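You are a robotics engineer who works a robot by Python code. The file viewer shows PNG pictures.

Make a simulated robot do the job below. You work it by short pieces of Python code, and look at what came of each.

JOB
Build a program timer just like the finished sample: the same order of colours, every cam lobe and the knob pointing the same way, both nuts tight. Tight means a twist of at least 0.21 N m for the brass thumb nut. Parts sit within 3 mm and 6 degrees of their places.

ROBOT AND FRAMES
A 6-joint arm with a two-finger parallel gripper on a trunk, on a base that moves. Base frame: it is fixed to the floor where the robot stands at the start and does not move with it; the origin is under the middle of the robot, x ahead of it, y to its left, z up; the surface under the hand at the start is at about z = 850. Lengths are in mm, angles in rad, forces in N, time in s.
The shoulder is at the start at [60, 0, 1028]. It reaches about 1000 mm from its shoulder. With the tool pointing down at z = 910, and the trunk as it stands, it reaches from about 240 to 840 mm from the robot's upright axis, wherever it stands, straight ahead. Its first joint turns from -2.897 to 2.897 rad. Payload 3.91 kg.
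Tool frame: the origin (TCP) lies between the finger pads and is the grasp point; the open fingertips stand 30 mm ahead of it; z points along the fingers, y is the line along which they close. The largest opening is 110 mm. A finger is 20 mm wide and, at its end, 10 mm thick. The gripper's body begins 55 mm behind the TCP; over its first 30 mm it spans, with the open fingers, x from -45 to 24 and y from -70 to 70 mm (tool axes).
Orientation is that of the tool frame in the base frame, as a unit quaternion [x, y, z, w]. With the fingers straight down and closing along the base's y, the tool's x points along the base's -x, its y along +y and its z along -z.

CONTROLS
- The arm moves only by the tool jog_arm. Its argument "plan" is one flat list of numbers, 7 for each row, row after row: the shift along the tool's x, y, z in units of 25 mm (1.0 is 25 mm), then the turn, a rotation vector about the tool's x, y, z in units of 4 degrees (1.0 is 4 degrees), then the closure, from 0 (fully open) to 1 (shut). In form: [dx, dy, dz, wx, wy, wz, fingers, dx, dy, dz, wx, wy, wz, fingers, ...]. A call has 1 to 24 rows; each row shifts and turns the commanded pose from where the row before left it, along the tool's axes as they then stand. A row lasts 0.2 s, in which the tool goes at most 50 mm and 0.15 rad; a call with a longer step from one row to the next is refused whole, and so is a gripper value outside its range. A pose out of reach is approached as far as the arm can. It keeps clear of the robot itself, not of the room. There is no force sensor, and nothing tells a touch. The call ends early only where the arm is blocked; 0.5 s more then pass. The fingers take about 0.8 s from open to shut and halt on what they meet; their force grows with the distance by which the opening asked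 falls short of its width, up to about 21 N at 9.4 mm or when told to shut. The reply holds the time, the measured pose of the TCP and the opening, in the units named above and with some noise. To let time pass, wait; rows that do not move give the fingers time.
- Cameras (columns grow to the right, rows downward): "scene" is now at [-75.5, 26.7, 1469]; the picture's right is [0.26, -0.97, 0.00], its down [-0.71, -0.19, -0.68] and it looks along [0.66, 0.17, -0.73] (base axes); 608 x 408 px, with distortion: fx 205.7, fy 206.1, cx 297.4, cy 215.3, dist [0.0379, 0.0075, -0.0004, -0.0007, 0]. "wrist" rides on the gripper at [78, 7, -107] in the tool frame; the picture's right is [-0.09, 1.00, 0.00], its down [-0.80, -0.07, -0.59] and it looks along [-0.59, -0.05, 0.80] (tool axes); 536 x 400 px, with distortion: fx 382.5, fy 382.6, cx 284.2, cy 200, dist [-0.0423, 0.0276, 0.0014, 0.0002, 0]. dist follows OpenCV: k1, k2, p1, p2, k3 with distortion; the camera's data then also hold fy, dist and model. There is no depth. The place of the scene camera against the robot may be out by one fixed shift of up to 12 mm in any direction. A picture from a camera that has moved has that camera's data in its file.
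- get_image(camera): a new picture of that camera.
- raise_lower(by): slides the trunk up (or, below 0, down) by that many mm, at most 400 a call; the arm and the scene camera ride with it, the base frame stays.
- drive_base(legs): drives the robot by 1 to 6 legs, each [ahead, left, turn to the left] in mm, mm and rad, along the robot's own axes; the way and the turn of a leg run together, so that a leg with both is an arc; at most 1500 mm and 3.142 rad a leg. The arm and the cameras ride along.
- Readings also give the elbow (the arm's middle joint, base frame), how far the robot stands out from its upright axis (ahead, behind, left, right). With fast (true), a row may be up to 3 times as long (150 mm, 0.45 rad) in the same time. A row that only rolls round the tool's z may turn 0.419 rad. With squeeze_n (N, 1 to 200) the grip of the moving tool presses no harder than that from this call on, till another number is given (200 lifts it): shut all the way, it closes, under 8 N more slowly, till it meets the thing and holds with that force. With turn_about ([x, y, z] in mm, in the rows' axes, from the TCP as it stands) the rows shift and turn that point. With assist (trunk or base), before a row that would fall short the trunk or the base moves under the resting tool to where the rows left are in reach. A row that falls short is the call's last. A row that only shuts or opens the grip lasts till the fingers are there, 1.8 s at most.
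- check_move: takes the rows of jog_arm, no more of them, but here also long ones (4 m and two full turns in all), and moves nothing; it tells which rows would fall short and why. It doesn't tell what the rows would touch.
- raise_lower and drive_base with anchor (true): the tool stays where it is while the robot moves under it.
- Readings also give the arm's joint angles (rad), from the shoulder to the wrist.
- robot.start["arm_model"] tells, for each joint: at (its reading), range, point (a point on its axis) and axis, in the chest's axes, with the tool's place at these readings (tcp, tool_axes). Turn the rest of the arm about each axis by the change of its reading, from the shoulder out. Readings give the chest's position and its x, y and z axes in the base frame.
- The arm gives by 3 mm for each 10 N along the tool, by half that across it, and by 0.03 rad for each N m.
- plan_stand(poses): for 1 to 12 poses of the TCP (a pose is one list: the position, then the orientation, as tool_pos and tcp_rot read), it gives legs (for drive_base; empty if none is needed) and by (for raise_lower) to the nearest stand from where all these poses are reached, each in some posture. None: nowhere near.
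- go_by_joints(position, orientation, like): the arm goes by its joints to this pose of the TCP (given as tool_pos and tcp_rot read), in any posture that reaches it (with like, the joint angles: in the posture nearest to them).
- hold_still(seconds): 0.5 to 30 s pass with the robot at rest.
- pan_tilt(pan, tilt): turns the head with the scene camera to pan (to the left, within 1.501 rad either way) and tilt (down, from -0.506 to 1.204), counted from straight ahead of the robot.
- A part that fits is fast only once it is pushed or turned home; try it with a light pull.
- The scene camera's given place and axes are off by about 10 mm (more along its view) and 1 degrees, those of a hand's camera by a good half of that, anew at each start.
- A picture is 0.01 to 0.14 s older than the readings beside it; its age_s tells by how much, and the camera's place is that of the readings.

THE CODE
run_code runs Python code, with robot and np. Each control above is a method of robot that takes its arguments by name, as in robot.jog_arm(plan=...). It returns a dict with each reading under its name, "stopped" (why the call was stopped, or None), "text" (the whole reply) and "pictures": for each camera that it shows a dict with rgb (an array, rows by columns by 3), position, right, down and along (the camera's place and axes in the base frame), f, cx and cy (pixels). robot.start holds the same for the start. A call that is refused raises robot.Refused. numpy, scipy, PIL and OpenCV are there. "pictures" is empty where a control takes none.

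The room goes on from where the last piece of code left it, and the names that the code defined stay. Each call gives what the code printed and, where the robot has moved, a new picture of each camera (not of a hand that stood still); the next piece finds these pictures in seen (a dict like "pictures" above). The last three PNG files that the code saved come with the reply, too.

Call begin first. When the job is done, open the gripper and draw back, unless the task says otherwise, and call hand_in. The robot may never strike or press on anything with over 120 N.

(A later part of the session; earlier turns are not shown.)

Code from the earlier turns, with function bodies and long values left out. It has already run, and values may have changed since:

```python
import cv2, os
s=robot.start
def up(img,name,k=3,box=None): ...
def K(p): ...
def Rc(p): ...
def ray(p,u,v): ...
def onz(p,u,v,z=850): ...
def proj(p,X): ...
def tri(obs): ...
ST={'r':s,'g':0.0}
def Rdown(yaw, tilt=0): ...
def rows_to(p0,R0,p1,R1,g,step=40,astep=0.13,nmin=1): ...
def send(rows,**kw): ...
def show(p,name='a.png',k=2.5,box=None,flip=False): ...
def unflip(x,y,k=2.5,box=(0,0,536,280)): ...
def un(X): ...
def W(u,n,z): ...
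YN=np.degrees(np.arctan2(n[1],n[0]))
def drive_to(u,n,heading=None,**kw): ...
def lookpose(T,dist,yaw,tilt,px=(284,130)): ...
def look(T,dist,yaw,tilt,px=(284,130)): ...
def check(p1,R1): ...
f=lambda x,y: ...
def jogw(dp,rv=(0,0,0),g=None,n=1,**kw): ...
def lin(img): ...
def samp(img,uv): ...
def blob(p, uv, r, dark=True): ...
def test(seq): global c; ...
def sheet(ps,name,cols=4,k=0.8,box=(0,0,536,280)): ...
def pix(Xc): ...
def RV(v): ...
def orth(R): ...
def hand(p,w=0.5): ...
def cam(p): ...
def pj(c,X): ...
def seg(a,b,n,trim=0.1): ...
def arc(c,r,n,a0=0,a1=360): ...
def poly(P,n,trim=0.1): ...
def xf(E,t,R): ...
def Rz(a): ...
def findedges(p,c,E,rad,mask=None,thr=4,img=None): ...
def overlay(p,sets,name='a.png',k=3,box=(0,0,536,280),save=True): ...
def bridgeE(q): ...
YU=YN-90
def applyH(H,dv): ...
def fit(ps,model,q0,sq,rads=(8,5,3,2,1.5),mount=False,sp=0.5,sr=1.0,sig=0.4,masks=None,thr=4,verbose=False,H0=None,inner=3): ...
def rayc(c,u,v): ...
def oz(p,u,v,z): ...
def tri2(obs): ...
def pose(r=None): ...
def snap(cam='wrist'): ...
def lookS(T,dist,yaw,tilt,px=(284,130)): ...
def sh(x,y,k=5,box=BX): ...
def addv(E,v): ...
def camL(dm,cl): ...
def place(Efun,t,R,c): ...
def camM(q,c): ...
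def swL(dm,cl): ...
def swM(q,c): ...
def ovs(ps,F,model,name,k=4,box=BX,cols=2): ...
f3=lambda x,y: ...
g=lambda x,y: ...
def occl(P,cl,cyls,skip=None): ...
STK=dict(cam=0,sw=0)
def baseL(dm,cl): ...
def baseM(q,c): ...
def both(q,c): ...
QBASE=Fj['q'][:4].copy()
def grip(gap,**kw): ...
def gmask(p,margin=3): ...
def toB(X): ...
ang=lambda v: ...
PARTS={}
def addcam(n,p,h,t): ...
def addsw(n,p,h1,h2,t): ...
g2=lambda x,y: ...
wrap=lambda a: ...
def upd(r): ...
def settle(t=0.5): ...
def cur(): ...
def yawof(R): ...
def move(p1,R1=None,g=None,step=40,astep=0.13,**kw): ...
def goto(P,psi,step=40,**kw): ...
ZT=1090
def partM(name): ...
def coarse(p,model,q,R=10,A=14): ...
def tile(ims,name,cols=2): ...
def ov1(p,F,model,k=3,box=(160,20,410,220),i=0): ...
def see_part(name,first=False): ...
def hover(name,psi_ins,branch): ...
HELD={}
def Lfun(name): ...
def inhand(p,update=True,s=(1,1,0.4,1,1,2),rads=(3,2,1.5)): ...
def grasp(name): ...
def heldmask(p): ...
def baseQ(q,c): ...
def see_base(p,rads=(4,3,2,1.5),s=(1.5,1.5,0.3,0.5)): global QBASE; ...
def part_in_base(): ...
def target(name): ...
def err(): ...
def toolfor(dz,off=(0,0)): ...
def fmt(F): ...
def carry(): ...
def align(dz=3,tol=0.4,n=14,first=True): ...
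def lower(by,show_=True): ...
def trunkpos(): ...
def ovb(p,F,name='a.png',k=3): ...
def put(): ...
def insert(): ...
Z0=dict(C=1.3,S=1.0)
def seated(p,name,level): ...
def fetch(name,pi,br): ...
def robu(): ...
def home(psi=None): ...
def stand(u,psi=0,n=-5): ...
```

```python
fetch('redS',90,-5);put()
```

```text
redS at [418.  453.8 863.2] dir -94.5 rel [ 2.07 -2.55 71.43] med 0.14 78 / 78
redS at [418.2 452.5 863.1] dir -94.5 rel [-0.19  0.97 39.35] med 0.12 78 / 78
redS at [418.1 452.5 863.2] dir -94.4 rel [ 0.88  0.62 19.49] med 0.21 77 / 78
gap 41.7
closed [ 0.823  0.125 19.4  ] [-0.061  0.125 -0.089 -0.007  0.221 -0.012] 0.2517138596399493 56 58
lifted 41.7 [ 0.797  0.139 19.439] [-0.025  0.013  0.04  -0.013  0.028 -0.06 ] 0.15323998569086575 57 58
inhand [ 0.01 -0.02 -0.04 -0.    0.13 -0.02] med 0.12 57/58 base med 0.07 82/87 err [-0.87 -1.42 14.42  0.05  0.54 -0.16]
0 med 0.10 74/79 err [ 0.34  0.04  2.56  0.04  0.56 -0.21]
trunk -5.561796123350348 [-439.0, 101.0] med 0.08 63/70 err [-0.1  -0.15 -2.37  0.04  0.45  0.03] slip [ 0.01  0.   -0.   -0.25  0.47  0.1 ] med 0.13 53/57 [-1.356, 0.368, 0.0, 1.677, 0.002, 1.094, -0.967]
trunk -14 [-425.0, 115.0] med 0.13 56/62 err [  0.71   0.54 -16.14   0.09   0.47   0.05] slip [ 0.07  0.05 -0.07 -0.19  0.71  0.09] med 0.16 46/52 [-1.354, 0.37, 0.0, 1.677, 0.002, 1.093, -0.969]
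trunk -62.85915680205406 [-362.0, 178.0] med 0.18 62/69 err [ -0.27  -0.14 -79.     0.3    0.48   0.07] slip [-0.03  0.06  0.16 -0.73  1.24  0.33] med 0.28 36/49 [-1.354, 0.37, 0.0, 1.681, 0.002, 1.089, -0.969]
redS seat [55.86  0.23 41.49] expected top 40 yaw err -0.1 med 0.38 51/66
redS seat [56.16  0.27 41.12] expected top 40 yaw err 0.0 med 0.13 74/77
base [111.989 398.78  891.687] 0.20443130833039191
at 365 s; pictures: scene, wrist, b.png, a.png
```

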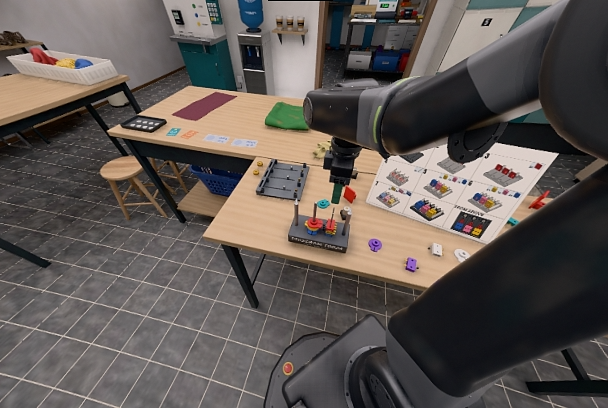

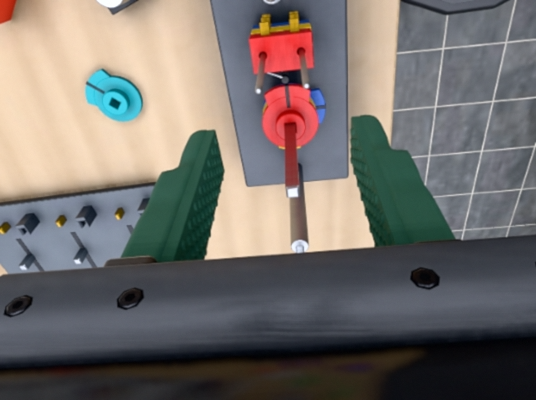

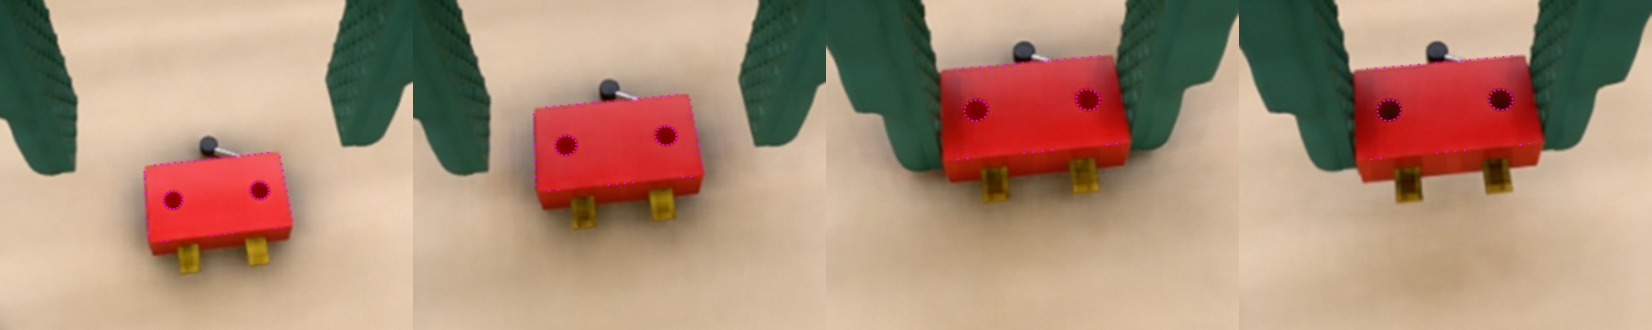

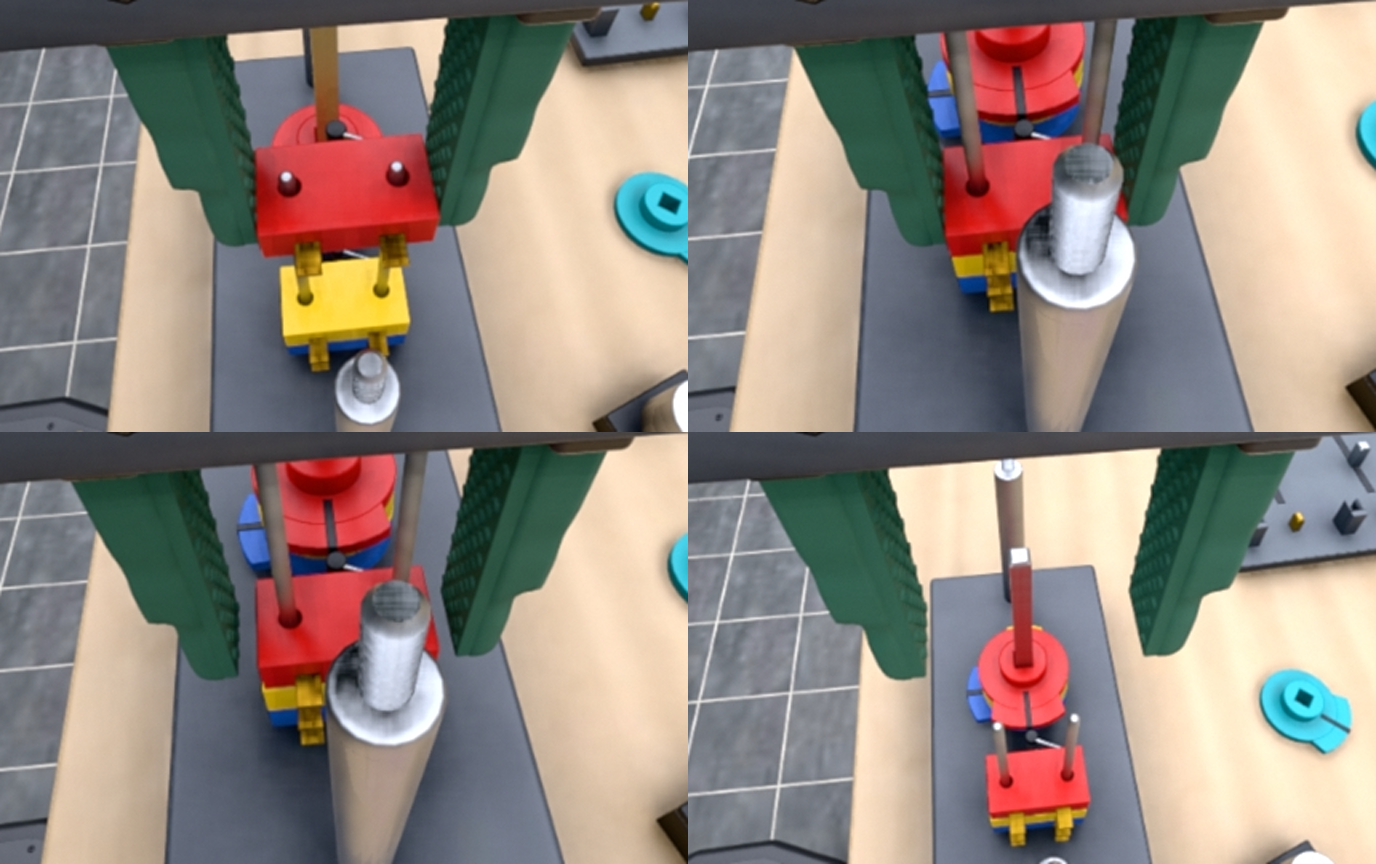

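```python
X,e=tri([(s['pictures']['scene'],1145/3,315/3),(seen['scene'],558,154)]);print('card top right',un(X),e)
X,e=tri([(s['pictures']['scene'],1140/3,522/3),(seen['scene'],490,244)]);print('card bottom right',un(X),e)
goto(W(450,380,ZT),0)
fetch('greenC',0,-51)
```

```text
card top right [ 736.211  648.374 1116.928] [0.2740469636382139, 0.2740469636379684]
card bottom right [708.721 515.007 845.29 ] [1.800860722840329, 1.8008607228402345]
greenC at [701.8 423.4 863. ] dir -142.4 rel [-0.35  2.48 73.07] med 0.08 93 / 93
greenC at [700.9 422.8 863. ] dir -142.3 rel [ 1.32 -0.91 39.81] med 0.13 94 / 94
greenC at [701.4 422.5 862.9] dir -142.3 rel [ 0.58  0.71 22.29] med 0.15 74 / 74
greenC at [701.2 422.2 862.8] dir -142.3 rel [-0.03  0.19 22.84] med 0.16 74 / 74
gap 21.7
closed [ 0.096  0.128 22.883] [ 0.126  0.128  0.044  0.072 -0.161  0.54 ] 0.18324744129854095 66 66
lifted 21.7 [ 0.155  0.133 22.906] [ 0.059  0.005  0.022  0.174 -0.1   -0.046] 0.18470725231523888 66 66
at 379 s; pictures: scene, wrist, b.png
```

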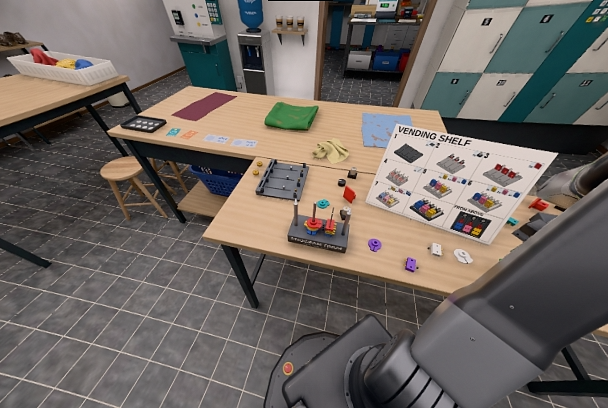

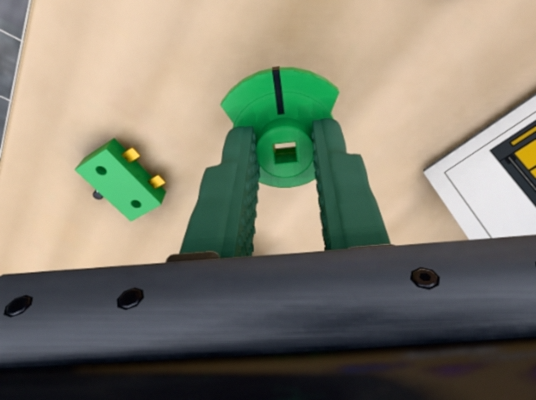

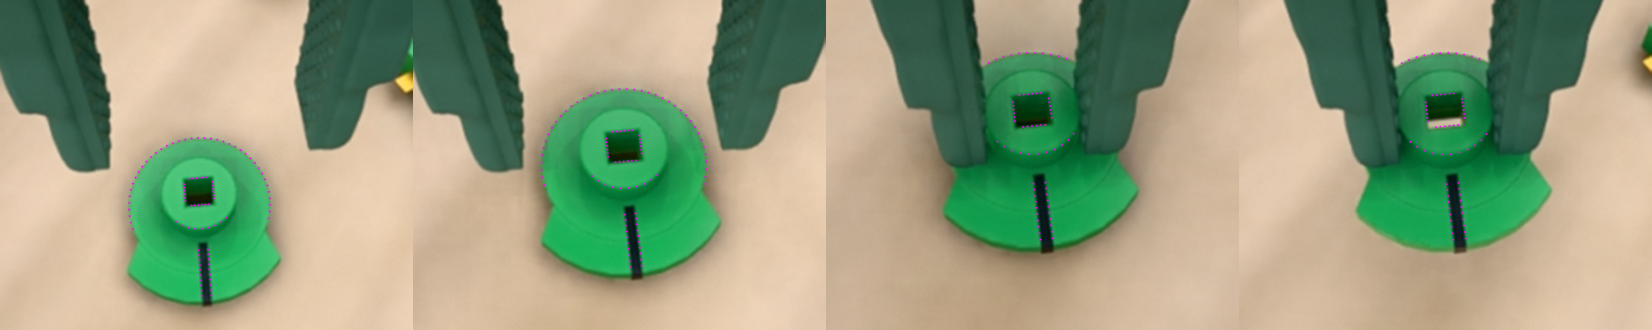

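```python
put()
goto(W(450,380,ZT),-40)
fetch('greenS',90,-117)
```

```text
inhand [ 0.42  0.06 -0.06  0.04  0.41  0.45] med 0.35 34/45 base med 0.13 145/155 err [-0.31 -1.11 14.34  0.49 -0.04 -0.26]
0 med 0.15 146/156 err [-0.29  0.72  2.2   0.01 -0.09 -0.15]
1 med 0.14 148/157 err [ 0.22 -0.59  2.94  0.   -0.08 -0.2 ]
2 med 0.17 148/157 err [ 0.3   0.23  2.51  0.   -0.05 -0.15]
trunk -5.514538216562627 [-438.0, 102.0] med 0.16 146/157 err [ 0.04 -0.38 -0.67  0.02 -0.05 -0.06] slip [-0.07  0.01 -0.09  0.48  0.2   3.21] med 0.17 62/64 [-1.459, 0.394, 0.0, 1.566, 0.003, 1.182, 0.721]
Traceback (most recent call last):
  File "code44", line 2, in <module>
    put()
    ~~~^^
  File "code38", line 3, in put
    carry();align(tol=0.45);ims=insert();sheet(ims[-4:],'a.png',2,1.6,(70,0,500,270))
                                ~~~~~~^^
  File "code39", line 6, in insert
    assert e2[2]<-1.6 and np.abs(G['d'][:3]).max()<0.7 and np.abs(G['d'][3:5]).max()<2.5,'not in'
           ^^^^^^^^^^^^^^^^^^^^^^^^^^^^^^^^^^^^^^^^^^^^^^^^^^^^^^^^^^^^^^^^^^^^^^^^^^^^^
AssertionError: not in
at 390 s; pictures: scene, wrist
```

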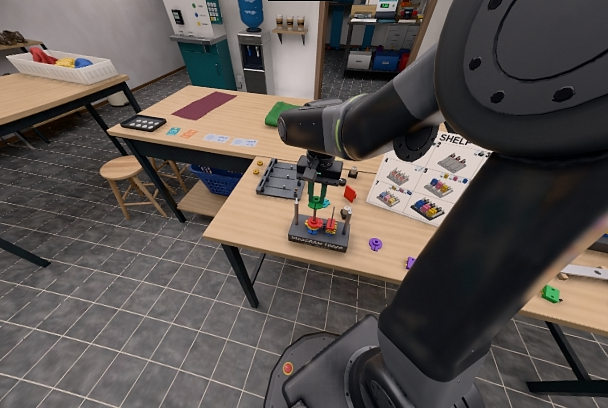

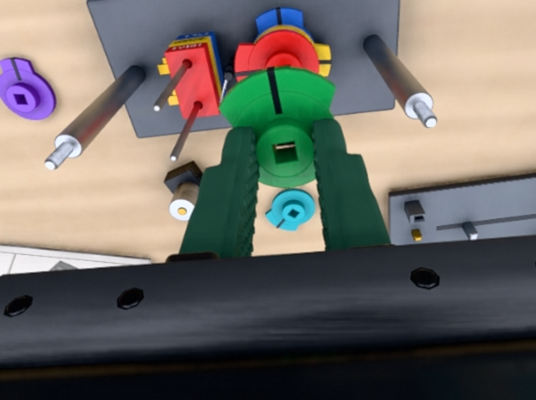

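```python
upd(robot.raise_lower(by=float(trunkpos()-96)))
def align(dz=3,tol=0.4,n=14):
    p=settle();G=inhand(p,s=(.7,.5,0.15,.3,.3,4),rads=(7,5,3,2,1.5));F=see_base(p,rads=(8,5,3,2,1.5));e=err();print('inhand',G['d'].round(2),fmt(G),'base',fmt(F),'err',e.round(2))
    assert F['inl']>0.7*F['n'] and F['n']>40 and G['inl']>0.75*G['n']
    P,psi=toolfor(dz);goto(P,psi,step=10)
    for it in range(n):
        p=settle();G=inhand(p,s=(.3,.3,0.03,.05,.05,2));F=see_base(p);e=err();print(it,fmt(F),'err',e.round(2),'turn in hand',G['d'][5].round(2),fmt(G))
        if max(abs(e[:2]))<tol and abs(e[3])<0.7 and abs(e[2]-dz)<1.2: break
        jogw(Rz(QBASE[3])@(-(e[:3]-[0,0,dz])*[.7,.7,.5]),(0,0,-e[3]*(abs(e[3])>0.3)))
    return p,F,e
p,F,e=align(tol=0.45);G=inhand(p,update=False);tile([ov1(p,G,G['M'],4)],'a.png',1)
```

```text
inhand [-0.1  -0.   -0.02  0.01  0.17  3.38] med 0.20 62/64 base med 0.14 148/156 err [ 0.04  0.67  3.26  3.37 -0.11 -0.35]
0 med 0.14 141/152 err [-0.59  0.2   2.76  0.39 -0.13 -0.25] turn in hand 0.0 med 0.22 64/64
1 med 0.11 144/152 err [-0.45 -0.1   3.09 -0.12 -0.26 -0.3 ] turn in hand 0.01 med 0.20 63/64
2 med 0.16 141/152 err [ 0.95  0.61  3.13 -0.08 -0.17 -0.35] turn in hand 0.01 med 0.19 62/64
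3 med 0.13 140/151 err [ 0.18  0.22  3.66 -0.09 -0.2  -0.29] turn in hand -0.01 med 0.20 62/64
at 395 s; pictures: scene, wrist, a.png
```

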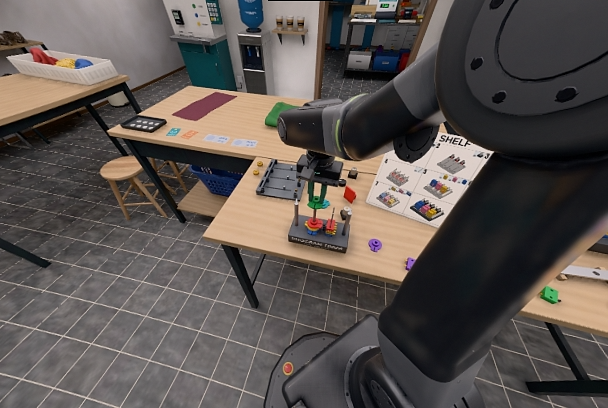

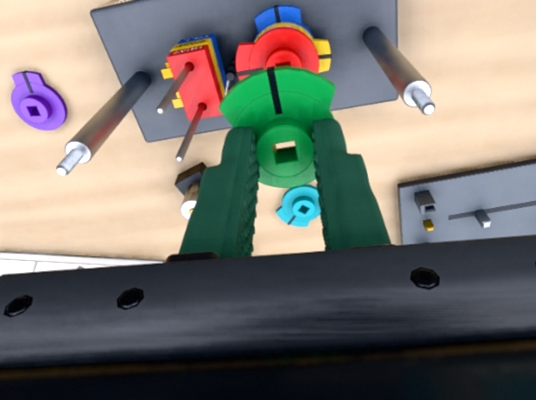

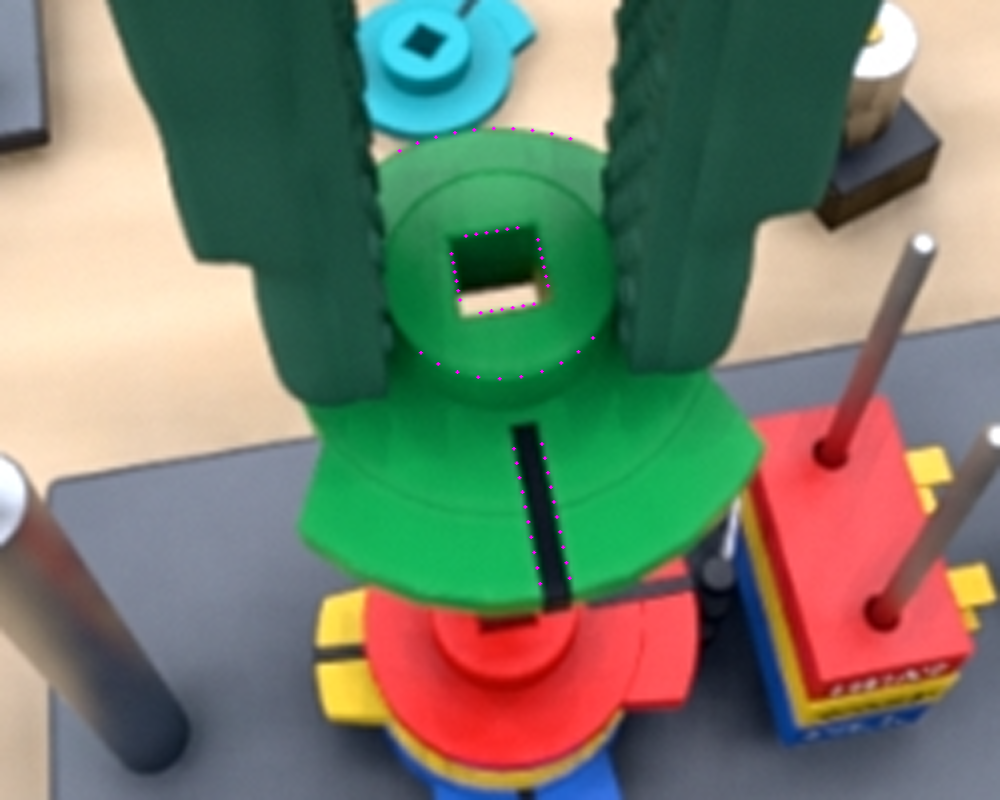

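```python
ims=insert();sheet(ims[-4:],'a.png',2,1.6,(70,0,500,270))
```

```text
trunk -6.655449607383389 [-438.0, 102.0] med 0.13 140/153 err [-0.25 -0.52 -3.55 -0.11 -0.22 -0.28] slip [ 0.01 -0.   -0.02  0.13  0.18 -0.02] med 0.15 64/64 [-1.463, 0.394, 0.0, 1.571, 0.0, 1.176, 0.787]
trunk -14 [-424.0, 116.0] med 0.16 137/149 err [ -0.06  -0.35 -17.52  -0.11  -0.23  -0.3 ] slip [0.04 0.18 0.03 0.46 0.27 0.33] med 0.12 55/65 [-1.463, 0.396, 0.0, 1.573, 0.0, 1.173, 0.787]
trunk -66.38181831271223 [-357.0, 183.0] med 0.26 105/120 err [  0.3    0.02 -83.41  -0.12  -0.24  -0.26] slip [ 0.04  0.32  0.05  0.71 -0.19  0.69] med 0.16 46/51 [-1.461, 0.394, 0.0, 1.569, 0.0, 1.178, 0.785]
greenC seat [-0.35 -0.16 53.25] expected top 53 yaw err 0.1 med 0.24 52/56
greenC seat [-0.19  0.11 52.  ] expected top 53 yaw err -0.3 med 0.09 70/80
base [112.597 398.695 891.51 ] 0.3205732236715946
at 403 s; pictures: scene, wrist, a.png
```

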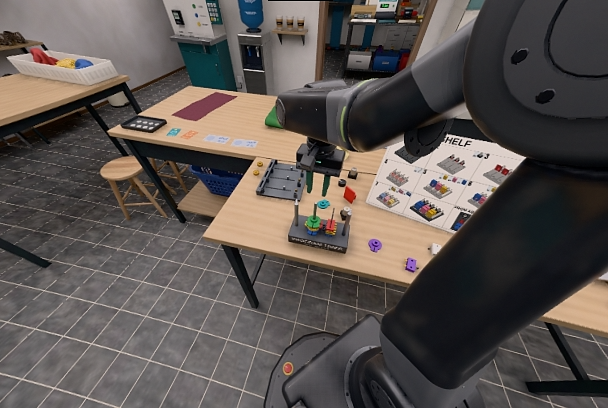

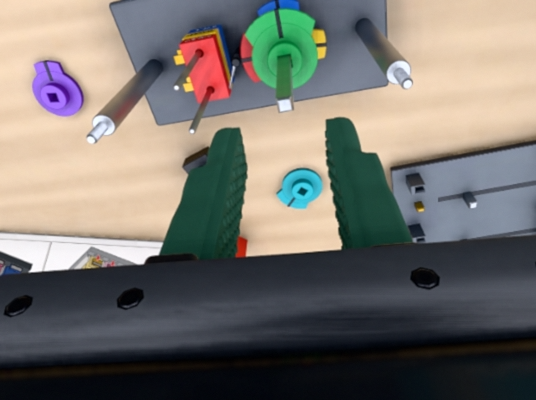

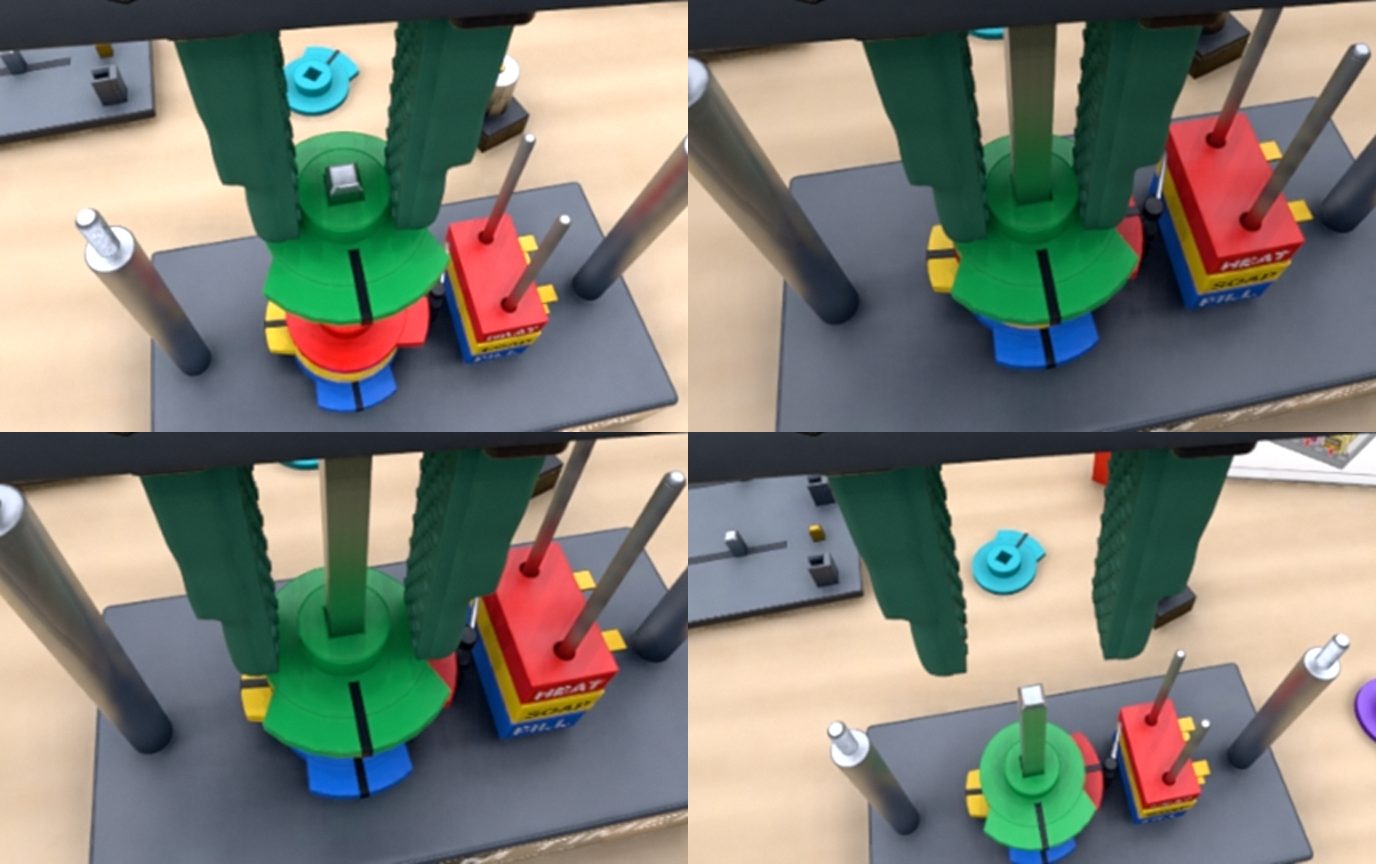

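```python
goto(W(450,380,ZT),-50)
fetch('greenS',90,-117)
goto(np.r_[cur()[0][:2],ZT],ST['psi']);goto(W(450,380,ZT),-10)
put()
```

```text
greenS at [786.3 369.1 863.1] dir 152.9 rel [ 0.97  0.99 69.9 ] med 0.12 74 / 78
greenS at [784.9 369.2 863. ] dir 152.9 rel [ 0.9  -1.46 38.96] med 0.14 76 / 78
greenS at [785.5 369.6 863. ] dir 152.9 rel [-0.66 -0.52 20.52] med 0.17 68 / 78
greenS at [785.5 368.2 863. ] dir 152.9 rel [-0.16  0.74 21.08] med 0.23 72 / 78
greenS at [785.9 369.3 863. ] dir 152.9 rel [-0.53  0.6  19.3 ] med 0.21 70 / 78
gap 41.4
closed [-0.571  0.119 19.144] [-0.042  0.119 -0.152 -0.008  0.231 -0.053] 0.22814213416602935 55 57
lifted 41.4 [-0.517  0.127 19.081] [ 0.054  0.008 -0.063 -0.036  0.197  0.048] 0.15135265915555424 56 57
inhand [-0.01 -0.   -0.01 -0.02  0.06 -0.11] med 0.16 55/57 base med 0.07 70/71 err [ 0.74 -0.07 14.36  0.06  0.58 -0.08]
0 med 0.08 63/67 err [-0.24  0.23  2.44  0.14  0.43  0.37] turn in hand 0.04 med 0.14 55/57
trunk -5.438061006165299 [-439.0, 101.0] med 0.10 59/64 err [-0.09  0.04 -3.27  0.13  0.4   0.39] slip [ 0.03  0.   -0.04 -0.25  0.34  0.14] med 0.15 52/57 [-1.351, 0.372, 0.0, 1.676, 0.005, 1.1, -0.976]
trunk -14 [-425.0, 115.0] med 0.11 50/56 err [ -0.42   0.48 -17.09   0.15   0.37   0.38] slip [ 0.1   0.06 -0.04 -0.04  0.36  0.04] med 0.16 42/52 [-1.351, 0.374, 0.0, 1.676, 0.005, 1.096, -0.976]
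trunk -48.90876117026322 [-376.0, 164.0] med 0.10 57/63 err [ -1.22   0.54 -65.92   0.32   0.45   0.41] slip [ 0.07  0.04 -0.07  0.02  0.48  0.04] med 0.21 43/53 [-1.351, 0.372, 0.0, 1.674, 0.005, 1.1, -0.976]
greenS seat [55.98  0.26 54.36] expected top 53 yaw err 0.1 med 0.18 61/71
greenS seat [55.88  0.31 53.08] expected top 53 yaw err 0.2 med 0.15 70/73
base [112.787 399.796 891.654] 0.30392081333252463
at 440 s; pictures: scene, wrist, b.png, a.png
```

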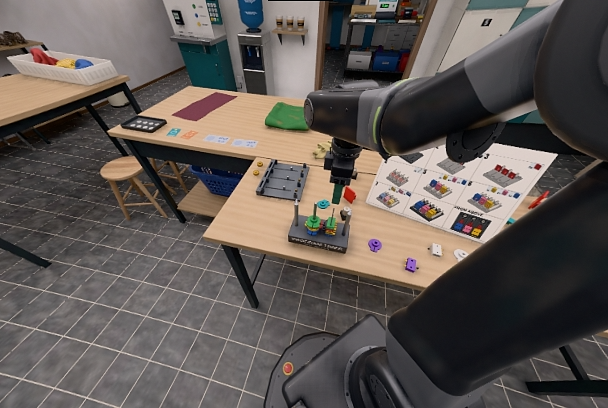

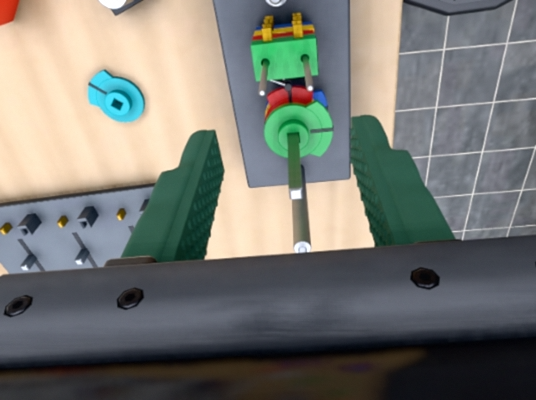

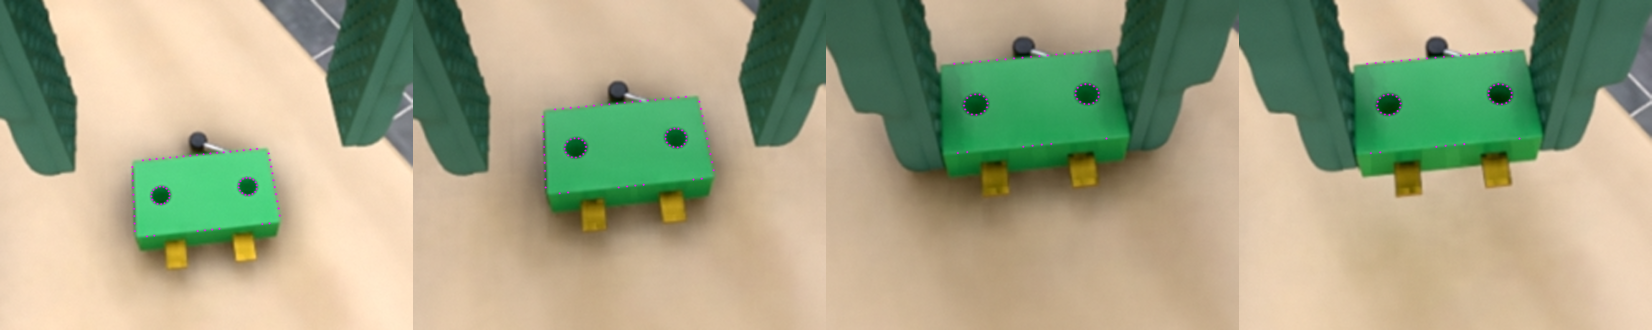

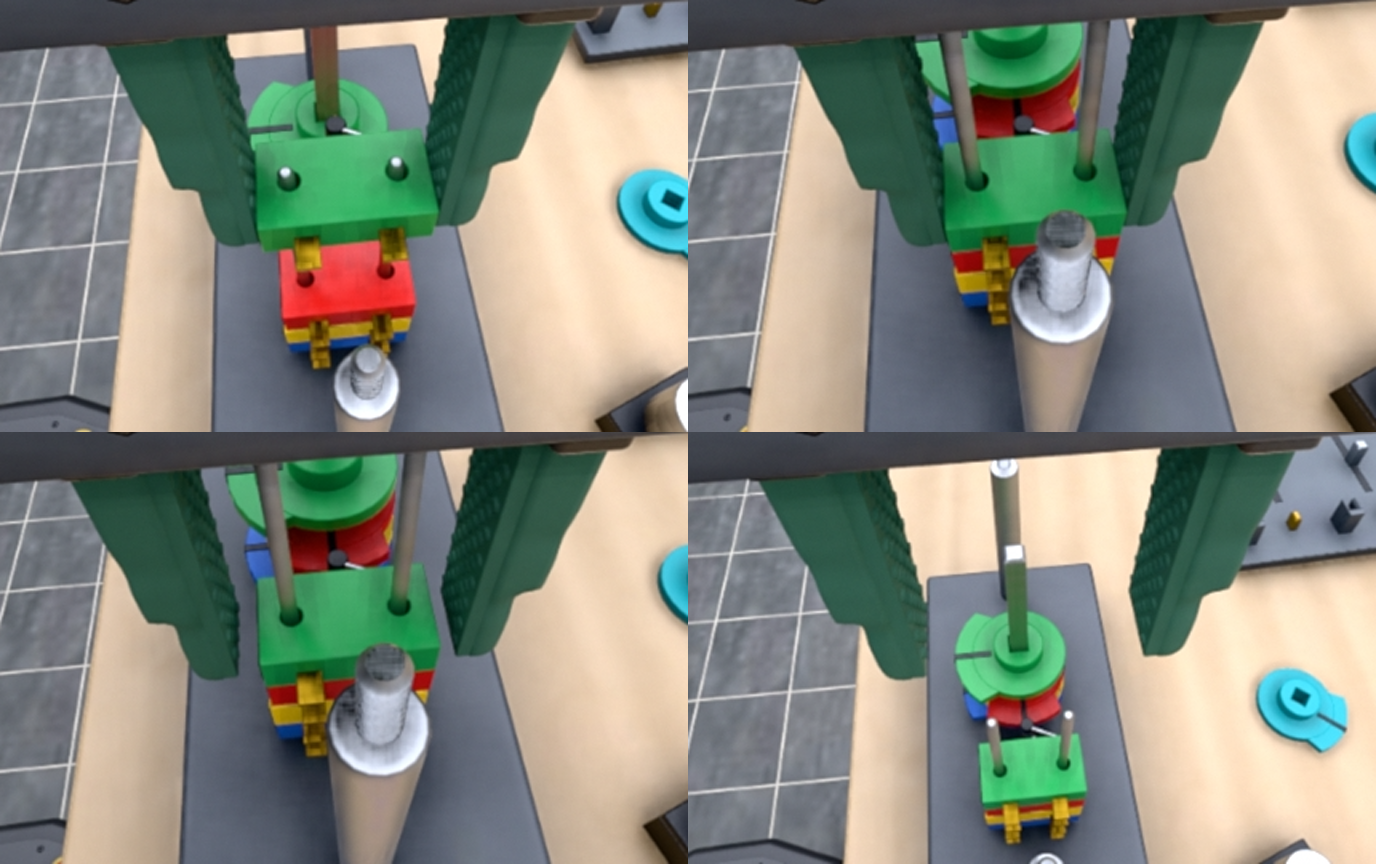

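```python
goto(W(450,380,ZT),-20)
fetch('orangeC',0,-119)
put()
```

```text
orangeC at [934.5 371.5 863.1] dir 61.8 rel [-0.09 -2.82 68.33] med 0.09 81 / 81
orangeC at [934.1 371.6 863. ] dir 61.6 rel [-0.2   1.3  38.76] med 0.11 75 / 75
orangeC at [934.3 372.5 863. ] dir 61.7 rel [-0.47 -0.37 23.89] med 0.17 63 / 63
gap 21.6
closed [-0.512  0.036 23.954] [-0.04   0.036  0.063 -0.174  0.018 -0.105] 0.16974019508599725 50 54
lifted 21.6 [-0.527  0.03  24.072] [-0.015 -0.007  0.119 -0.111 -0.031  0.003] 0.18478388450520156 51 54
inhand [ 0.05  0.12 -0.01 -0.16  0.   -0.31] med 0.15 53/53 base med 0.15 138/148 err [ 1.53  0.67 15.47 -0.2   0.09 -0.21]
0 med 0.15 137/146 err [-0.83  0.3   4.04 -0.25  0.04 -0.25] turn in hand -0.04 med 0.17 51/52
1 med 0.15 138/146 err [-0.39 -0.01  3.41 -0.26  0.07 -0.2 ] turn in hand -0.01 med 0.17 52/52
trunk -6.408113618831038 [-437.0, 103.0] med 0.15 136/144 err [-0.09  0.49 -3.34 -0.25  0.09 -0.18] slip [ 0.03 -0.01 -0.06  0.15  0.11  0.37] med 0.15 51/51 [-1.461, 0.394, 0.0, 1.571, 0.003, 1.175, 0.71]
trunk -14 [-423.0, 117.0] med 0.18 129/141 err [  0.3    0.54 -17.54  -0.23   0.08  -0.18] slip [ 0.13 -0.07  0.01 -0.11 -0.04  0.47] med 0.25 44/51 [-1.459, 0.393, 0.0, 1.569, 0.003, 1.178, 0.709]
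trunk -53.360008410628865 [-370.0, 170.0] med 0.25 112/126 err [  0.21   0.47 -70.18  -0.23   0.11  -0.3 ] slip [ 0.16  0.13 -0.09 -0.2   0.31  0.02] med 0.27 35/42 [-1.461, 0.391, 0.0, 1.567, 0.003, 1.18, 0.709]
orangeC seat [-0.34 -0.32 66.41] expected top 66 yaw err 0.8 med 0.22 41/44
orangeC seat [-0.23 -0.11 66.15] expected top 66 yaw err -0.0 med 0.08 70/74
base [111.771 399.331 891.354] 0.35091179627575997
at 474 s; pictures: scene, wrist, b.png, a.png
```

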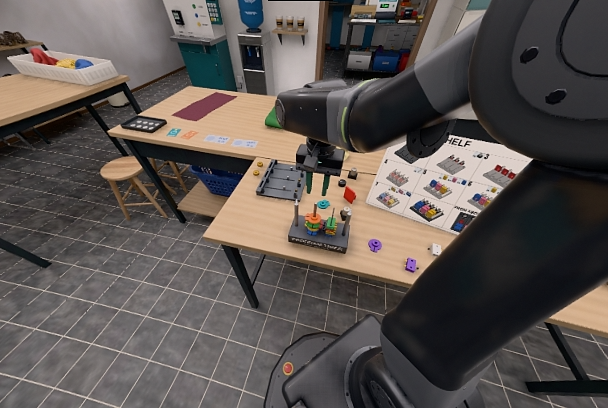

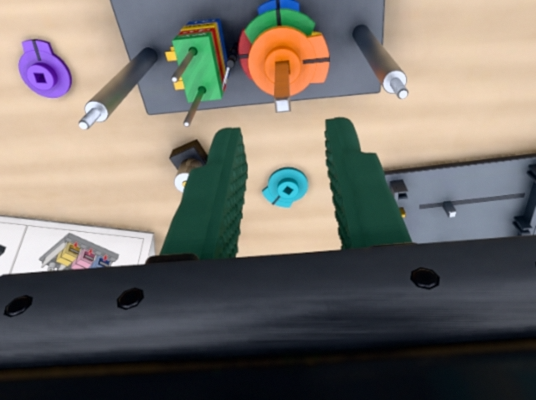

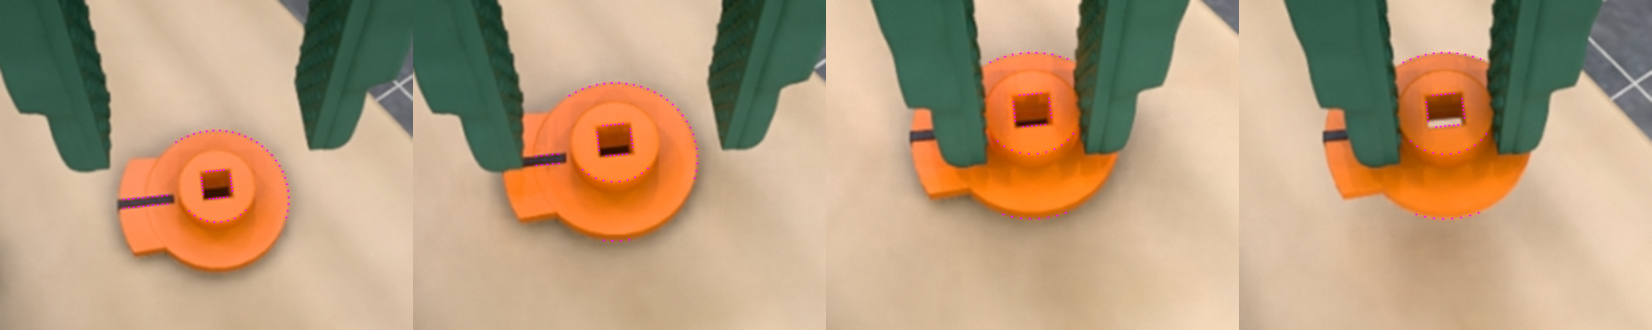

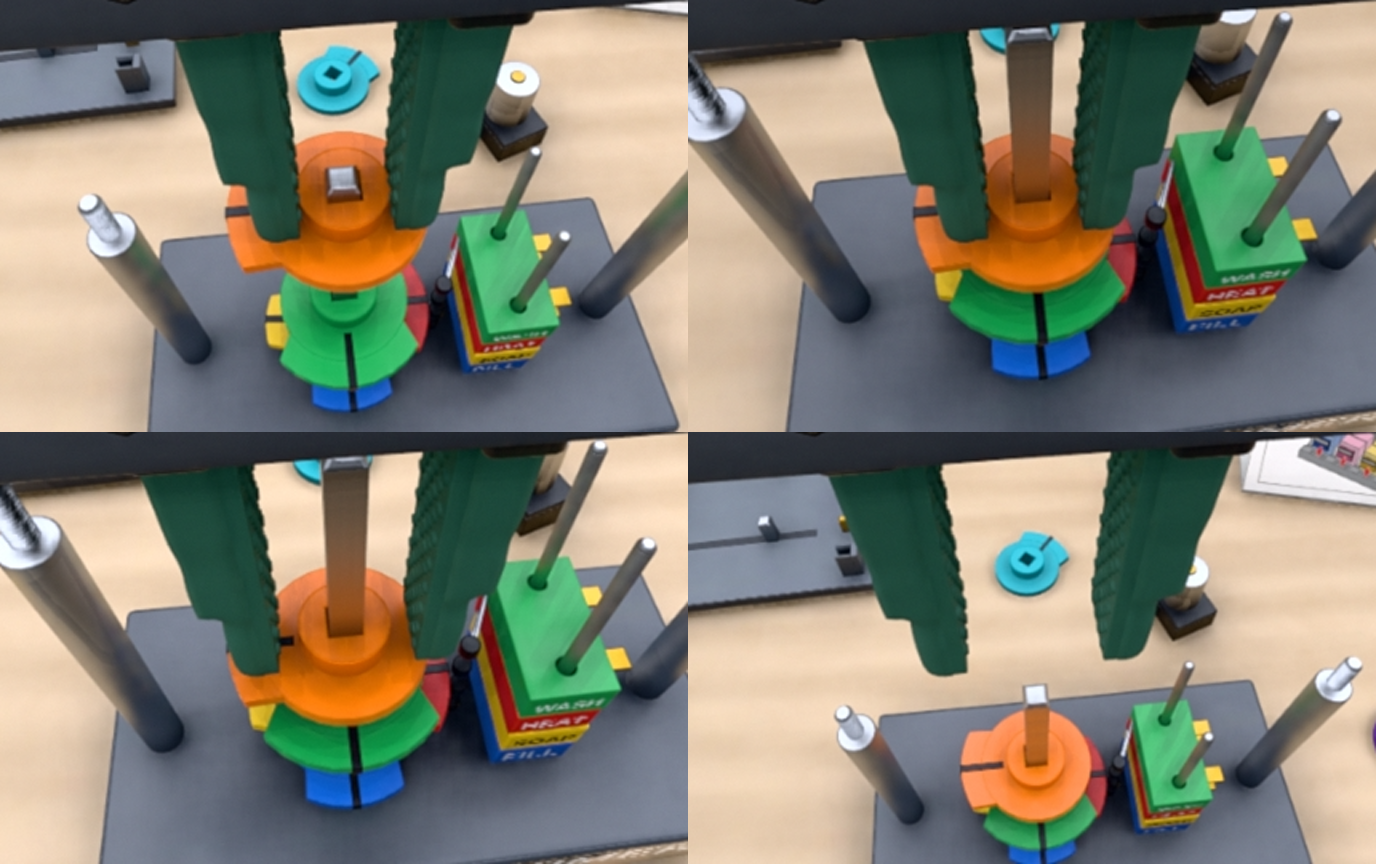

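```python
stand(720)
ST['g']=1-54/110
goto(W(1082,362,ZT),-17);goto(W(1082,362,975),-17);p=settle();show(p,'a.png',3,(0,0,536,280),flip=True)
ga=[np.c_[[PARTS['orangeS'][:3]*[1,1,0]+[0,0,z]+Rdown(YN-17)@[x,-y,0] for x in np.linspace(-10,10,6) for y in(27,w_)]] for z,w_ in((850,38),)]
overlay(p,[(pj(cam(p),ga[0]),(255,0,0))],'a.png')
```

```text
None [496.8, -524.1, 0.018] [765.5, -299.5, 1089.8]
at 483 s; pictures: scene, wrist, a.png
```

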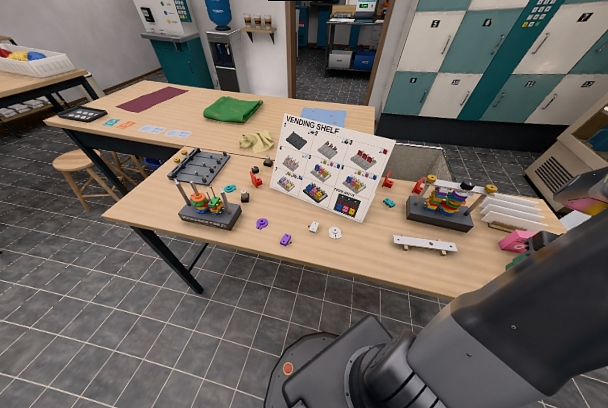

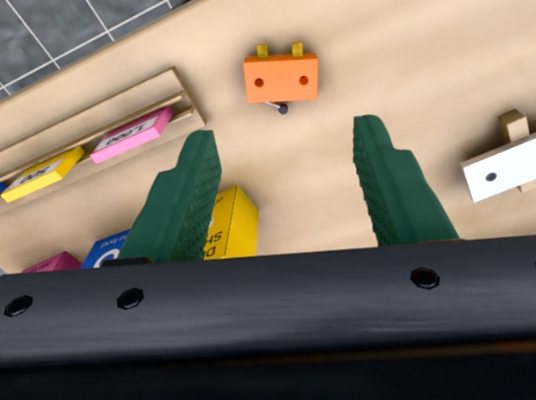

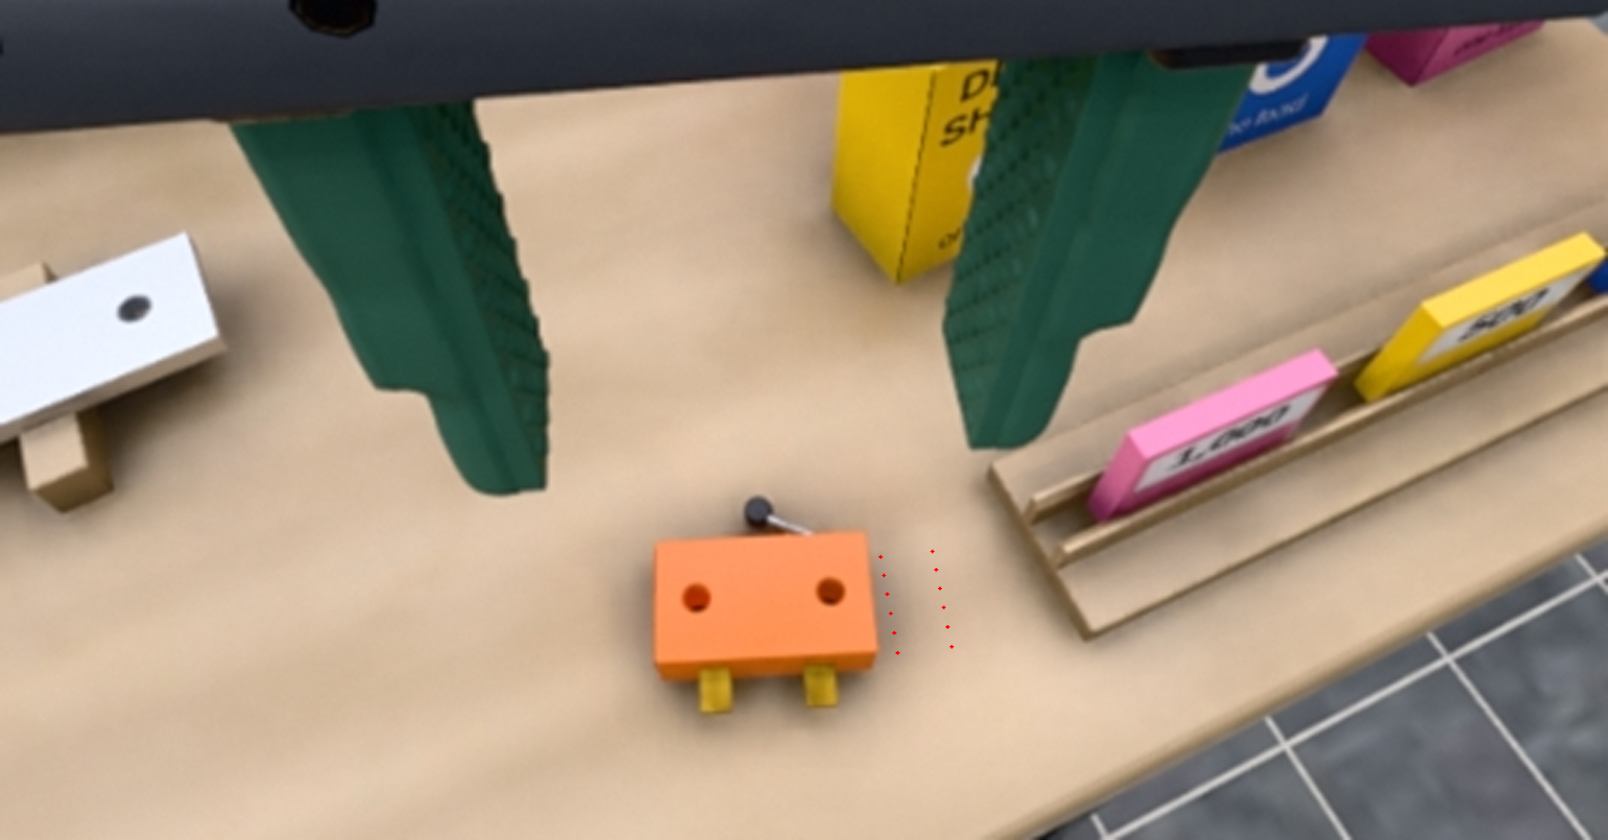

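```python
fetch('orangeS',90,-17)
```

```text
orangeS at [1083.2  361.6  862.9] dir -110.4 rel [-0.9  -2.76 71.12] med 0.13 77 / 78
orangeS at [1082.8  361.1  863.1] dir -110.3 rel [-0.52 -0.65 38.91] med 0.11 78 / 78
orangeS at [1082.2  361.7  863. ] dir -110.3 rel [ 0.84  1.87 20.46] med 0.18 75 / 78
orangeS at [1083.   361.8  862.8] dir -110.2 rel [ 1.19  0.36 18.94] med 0.21 77 / 78
orangeS at [1083.4  361.9  863. ] dir -110.3 rel [-0.09 -0.54 20.58] med 0.21 76 / 78
orangeS at [1082.4  362.2  863. ] dir -110.2 rel [ 0.93  0.14 19.24] med 0.15 69 / 78
gap 41.5
closed [ 0.09   0.135 19.101] [-0.84   0.135 -0.142 -0.013  0.234 -0.24 ] 0.18059285727141713 55 58
lifted 41.5 [ 0.18   0.145 18.98 ] [ 0.09   0.01  -0.121  0.009  0.337  0.018] 0.114251161408366 57 58
at 494 s; pictures: scene, wrist, b.png
```

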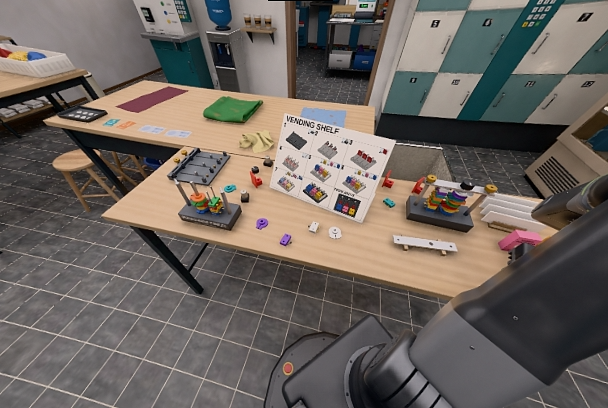

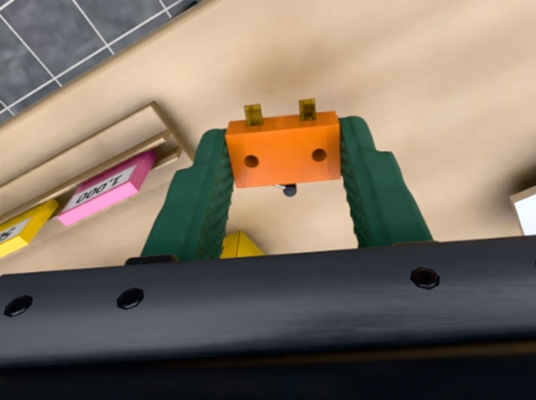

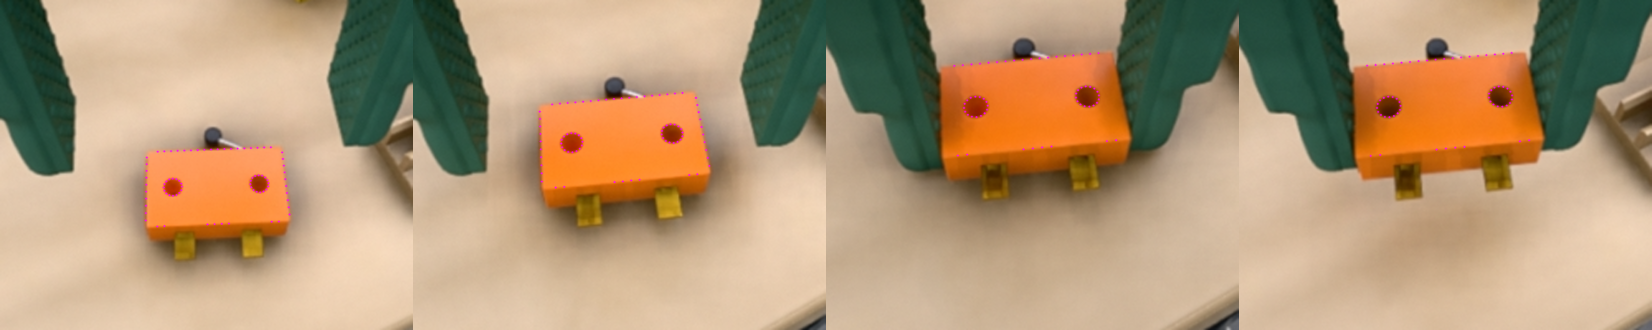

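```python
stand(300,40);put()
fetch('cyanC',0,50)
```

```text
None [202.8, -224.9, 0.018] [466.7, -13.7, 1091.3]
inhand [-0.02 -0.03 -0.04  0.    0.16 -0.01] med 0.11 53/57 base med 0.08 62/65 err [ 0.22 -1.29 15.05  0.11  0.73  0.04]
0 med 0.07 46/50 err [0.5  0.64 1.9  0.15 0.58 0.33] turn in hand 0.01 med 0.14 54/56
1 med 0.10 50/54 err [ 0.67 -0.83  3.62  0.12  0.59  0.34] turn in hand -0.02 med 0.08 50/56
2 med 0.10 48/52 err [ 0.72 -0.81  3.65  0.15  0.59  0.34] turn in hand 0.0 med 0.08 52/56
3 med 0.10 48/55 err [-0.04 -1.15  2.95  0.15  0.61  0.32] turn in hand -0.01 med 0.13 53/57
4 med 0.10 50/53 err [ 0.34 -0.19  3.1   0.13  0.59  0.35] turn in hand 0.0 med 0.09 52/56
trunk -6.097717438439375 [-438.0, 102.0] med 0.10 43/47 err [ 0.12 -0.22 -3.48  0.13  0.66  0.37] slip [ 0.08  0.   -0.07  0.06  0.82 -0.06] med 0.16 54/58 [-1.344, 0.358, 0.0, 1.696, 0.003, 1.087, -0.972]
trunk -14 [-424.0, 116.0] med 0.11 42/48 err [  0.27   0.19 -16.83   0.13   0.62   0.35] slip [ 0.18  0.04 -0.13  0.06  1.12 -0.08] med 0.18 44/54 [-1.344, 0.36, 0.0, 1.695, 0.003, 1.089, -0.974]
trunk -36.173061502107444 [-388.0, 152.0] med 0.13 47/54 err [ -0.54  -0.4  -53.15   0.34   0.61   0.35] slip [ 0.14 -0.01 -0.17 -0.11  0.56  0.09] med 0.16 45/51 [-1.344, 0.361, 0.0, 1.698, 0.003, 1.084, -0.972]
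orangeS seat [55.77  0.01 66.49] expected top 66 yaw err 0.1 med 0.27 67/74
orangeS seat [56.36 -0.05 66.76] expected top 66 yaw err -0.2 med 0.10 71/76
base [111.818 399.943 891.678] 0.25510607295615273
cyanC at [119.9 561.4 862.8] dir 49.7 rel [-0.97  2.58 73.08] med 0.14 79 / 79
cyanC at [119.7 561.2 862.9] dir 49.7 rel [-1.08 -2.2  38.94] med 0.13 77 / 77
cyanC at [120.1 560.7 862.9] dir 49.7 rel [ 1.31  0.75 23.79] med 0.13 61 / 61
cyanC at [119.5 560.6 862.8] dir 49.6 rel [-0.2  -0.79 23.  ] med 0.18 62 / 62
gap 21.5
closed [-0.408  0.041 22.835] [-0.204  0.041 -0.163  0.105 -0.029  0.066] 0.21817470853111232 54 54
lifted 21.5 [-0.366  0.065 22.923] [ 0.042  0.024  0.088  0.277 -0.053  0.011] 0.2664102517187545 52 54
at 529 s; pictures: scene, wrist, a.png, b.png
```

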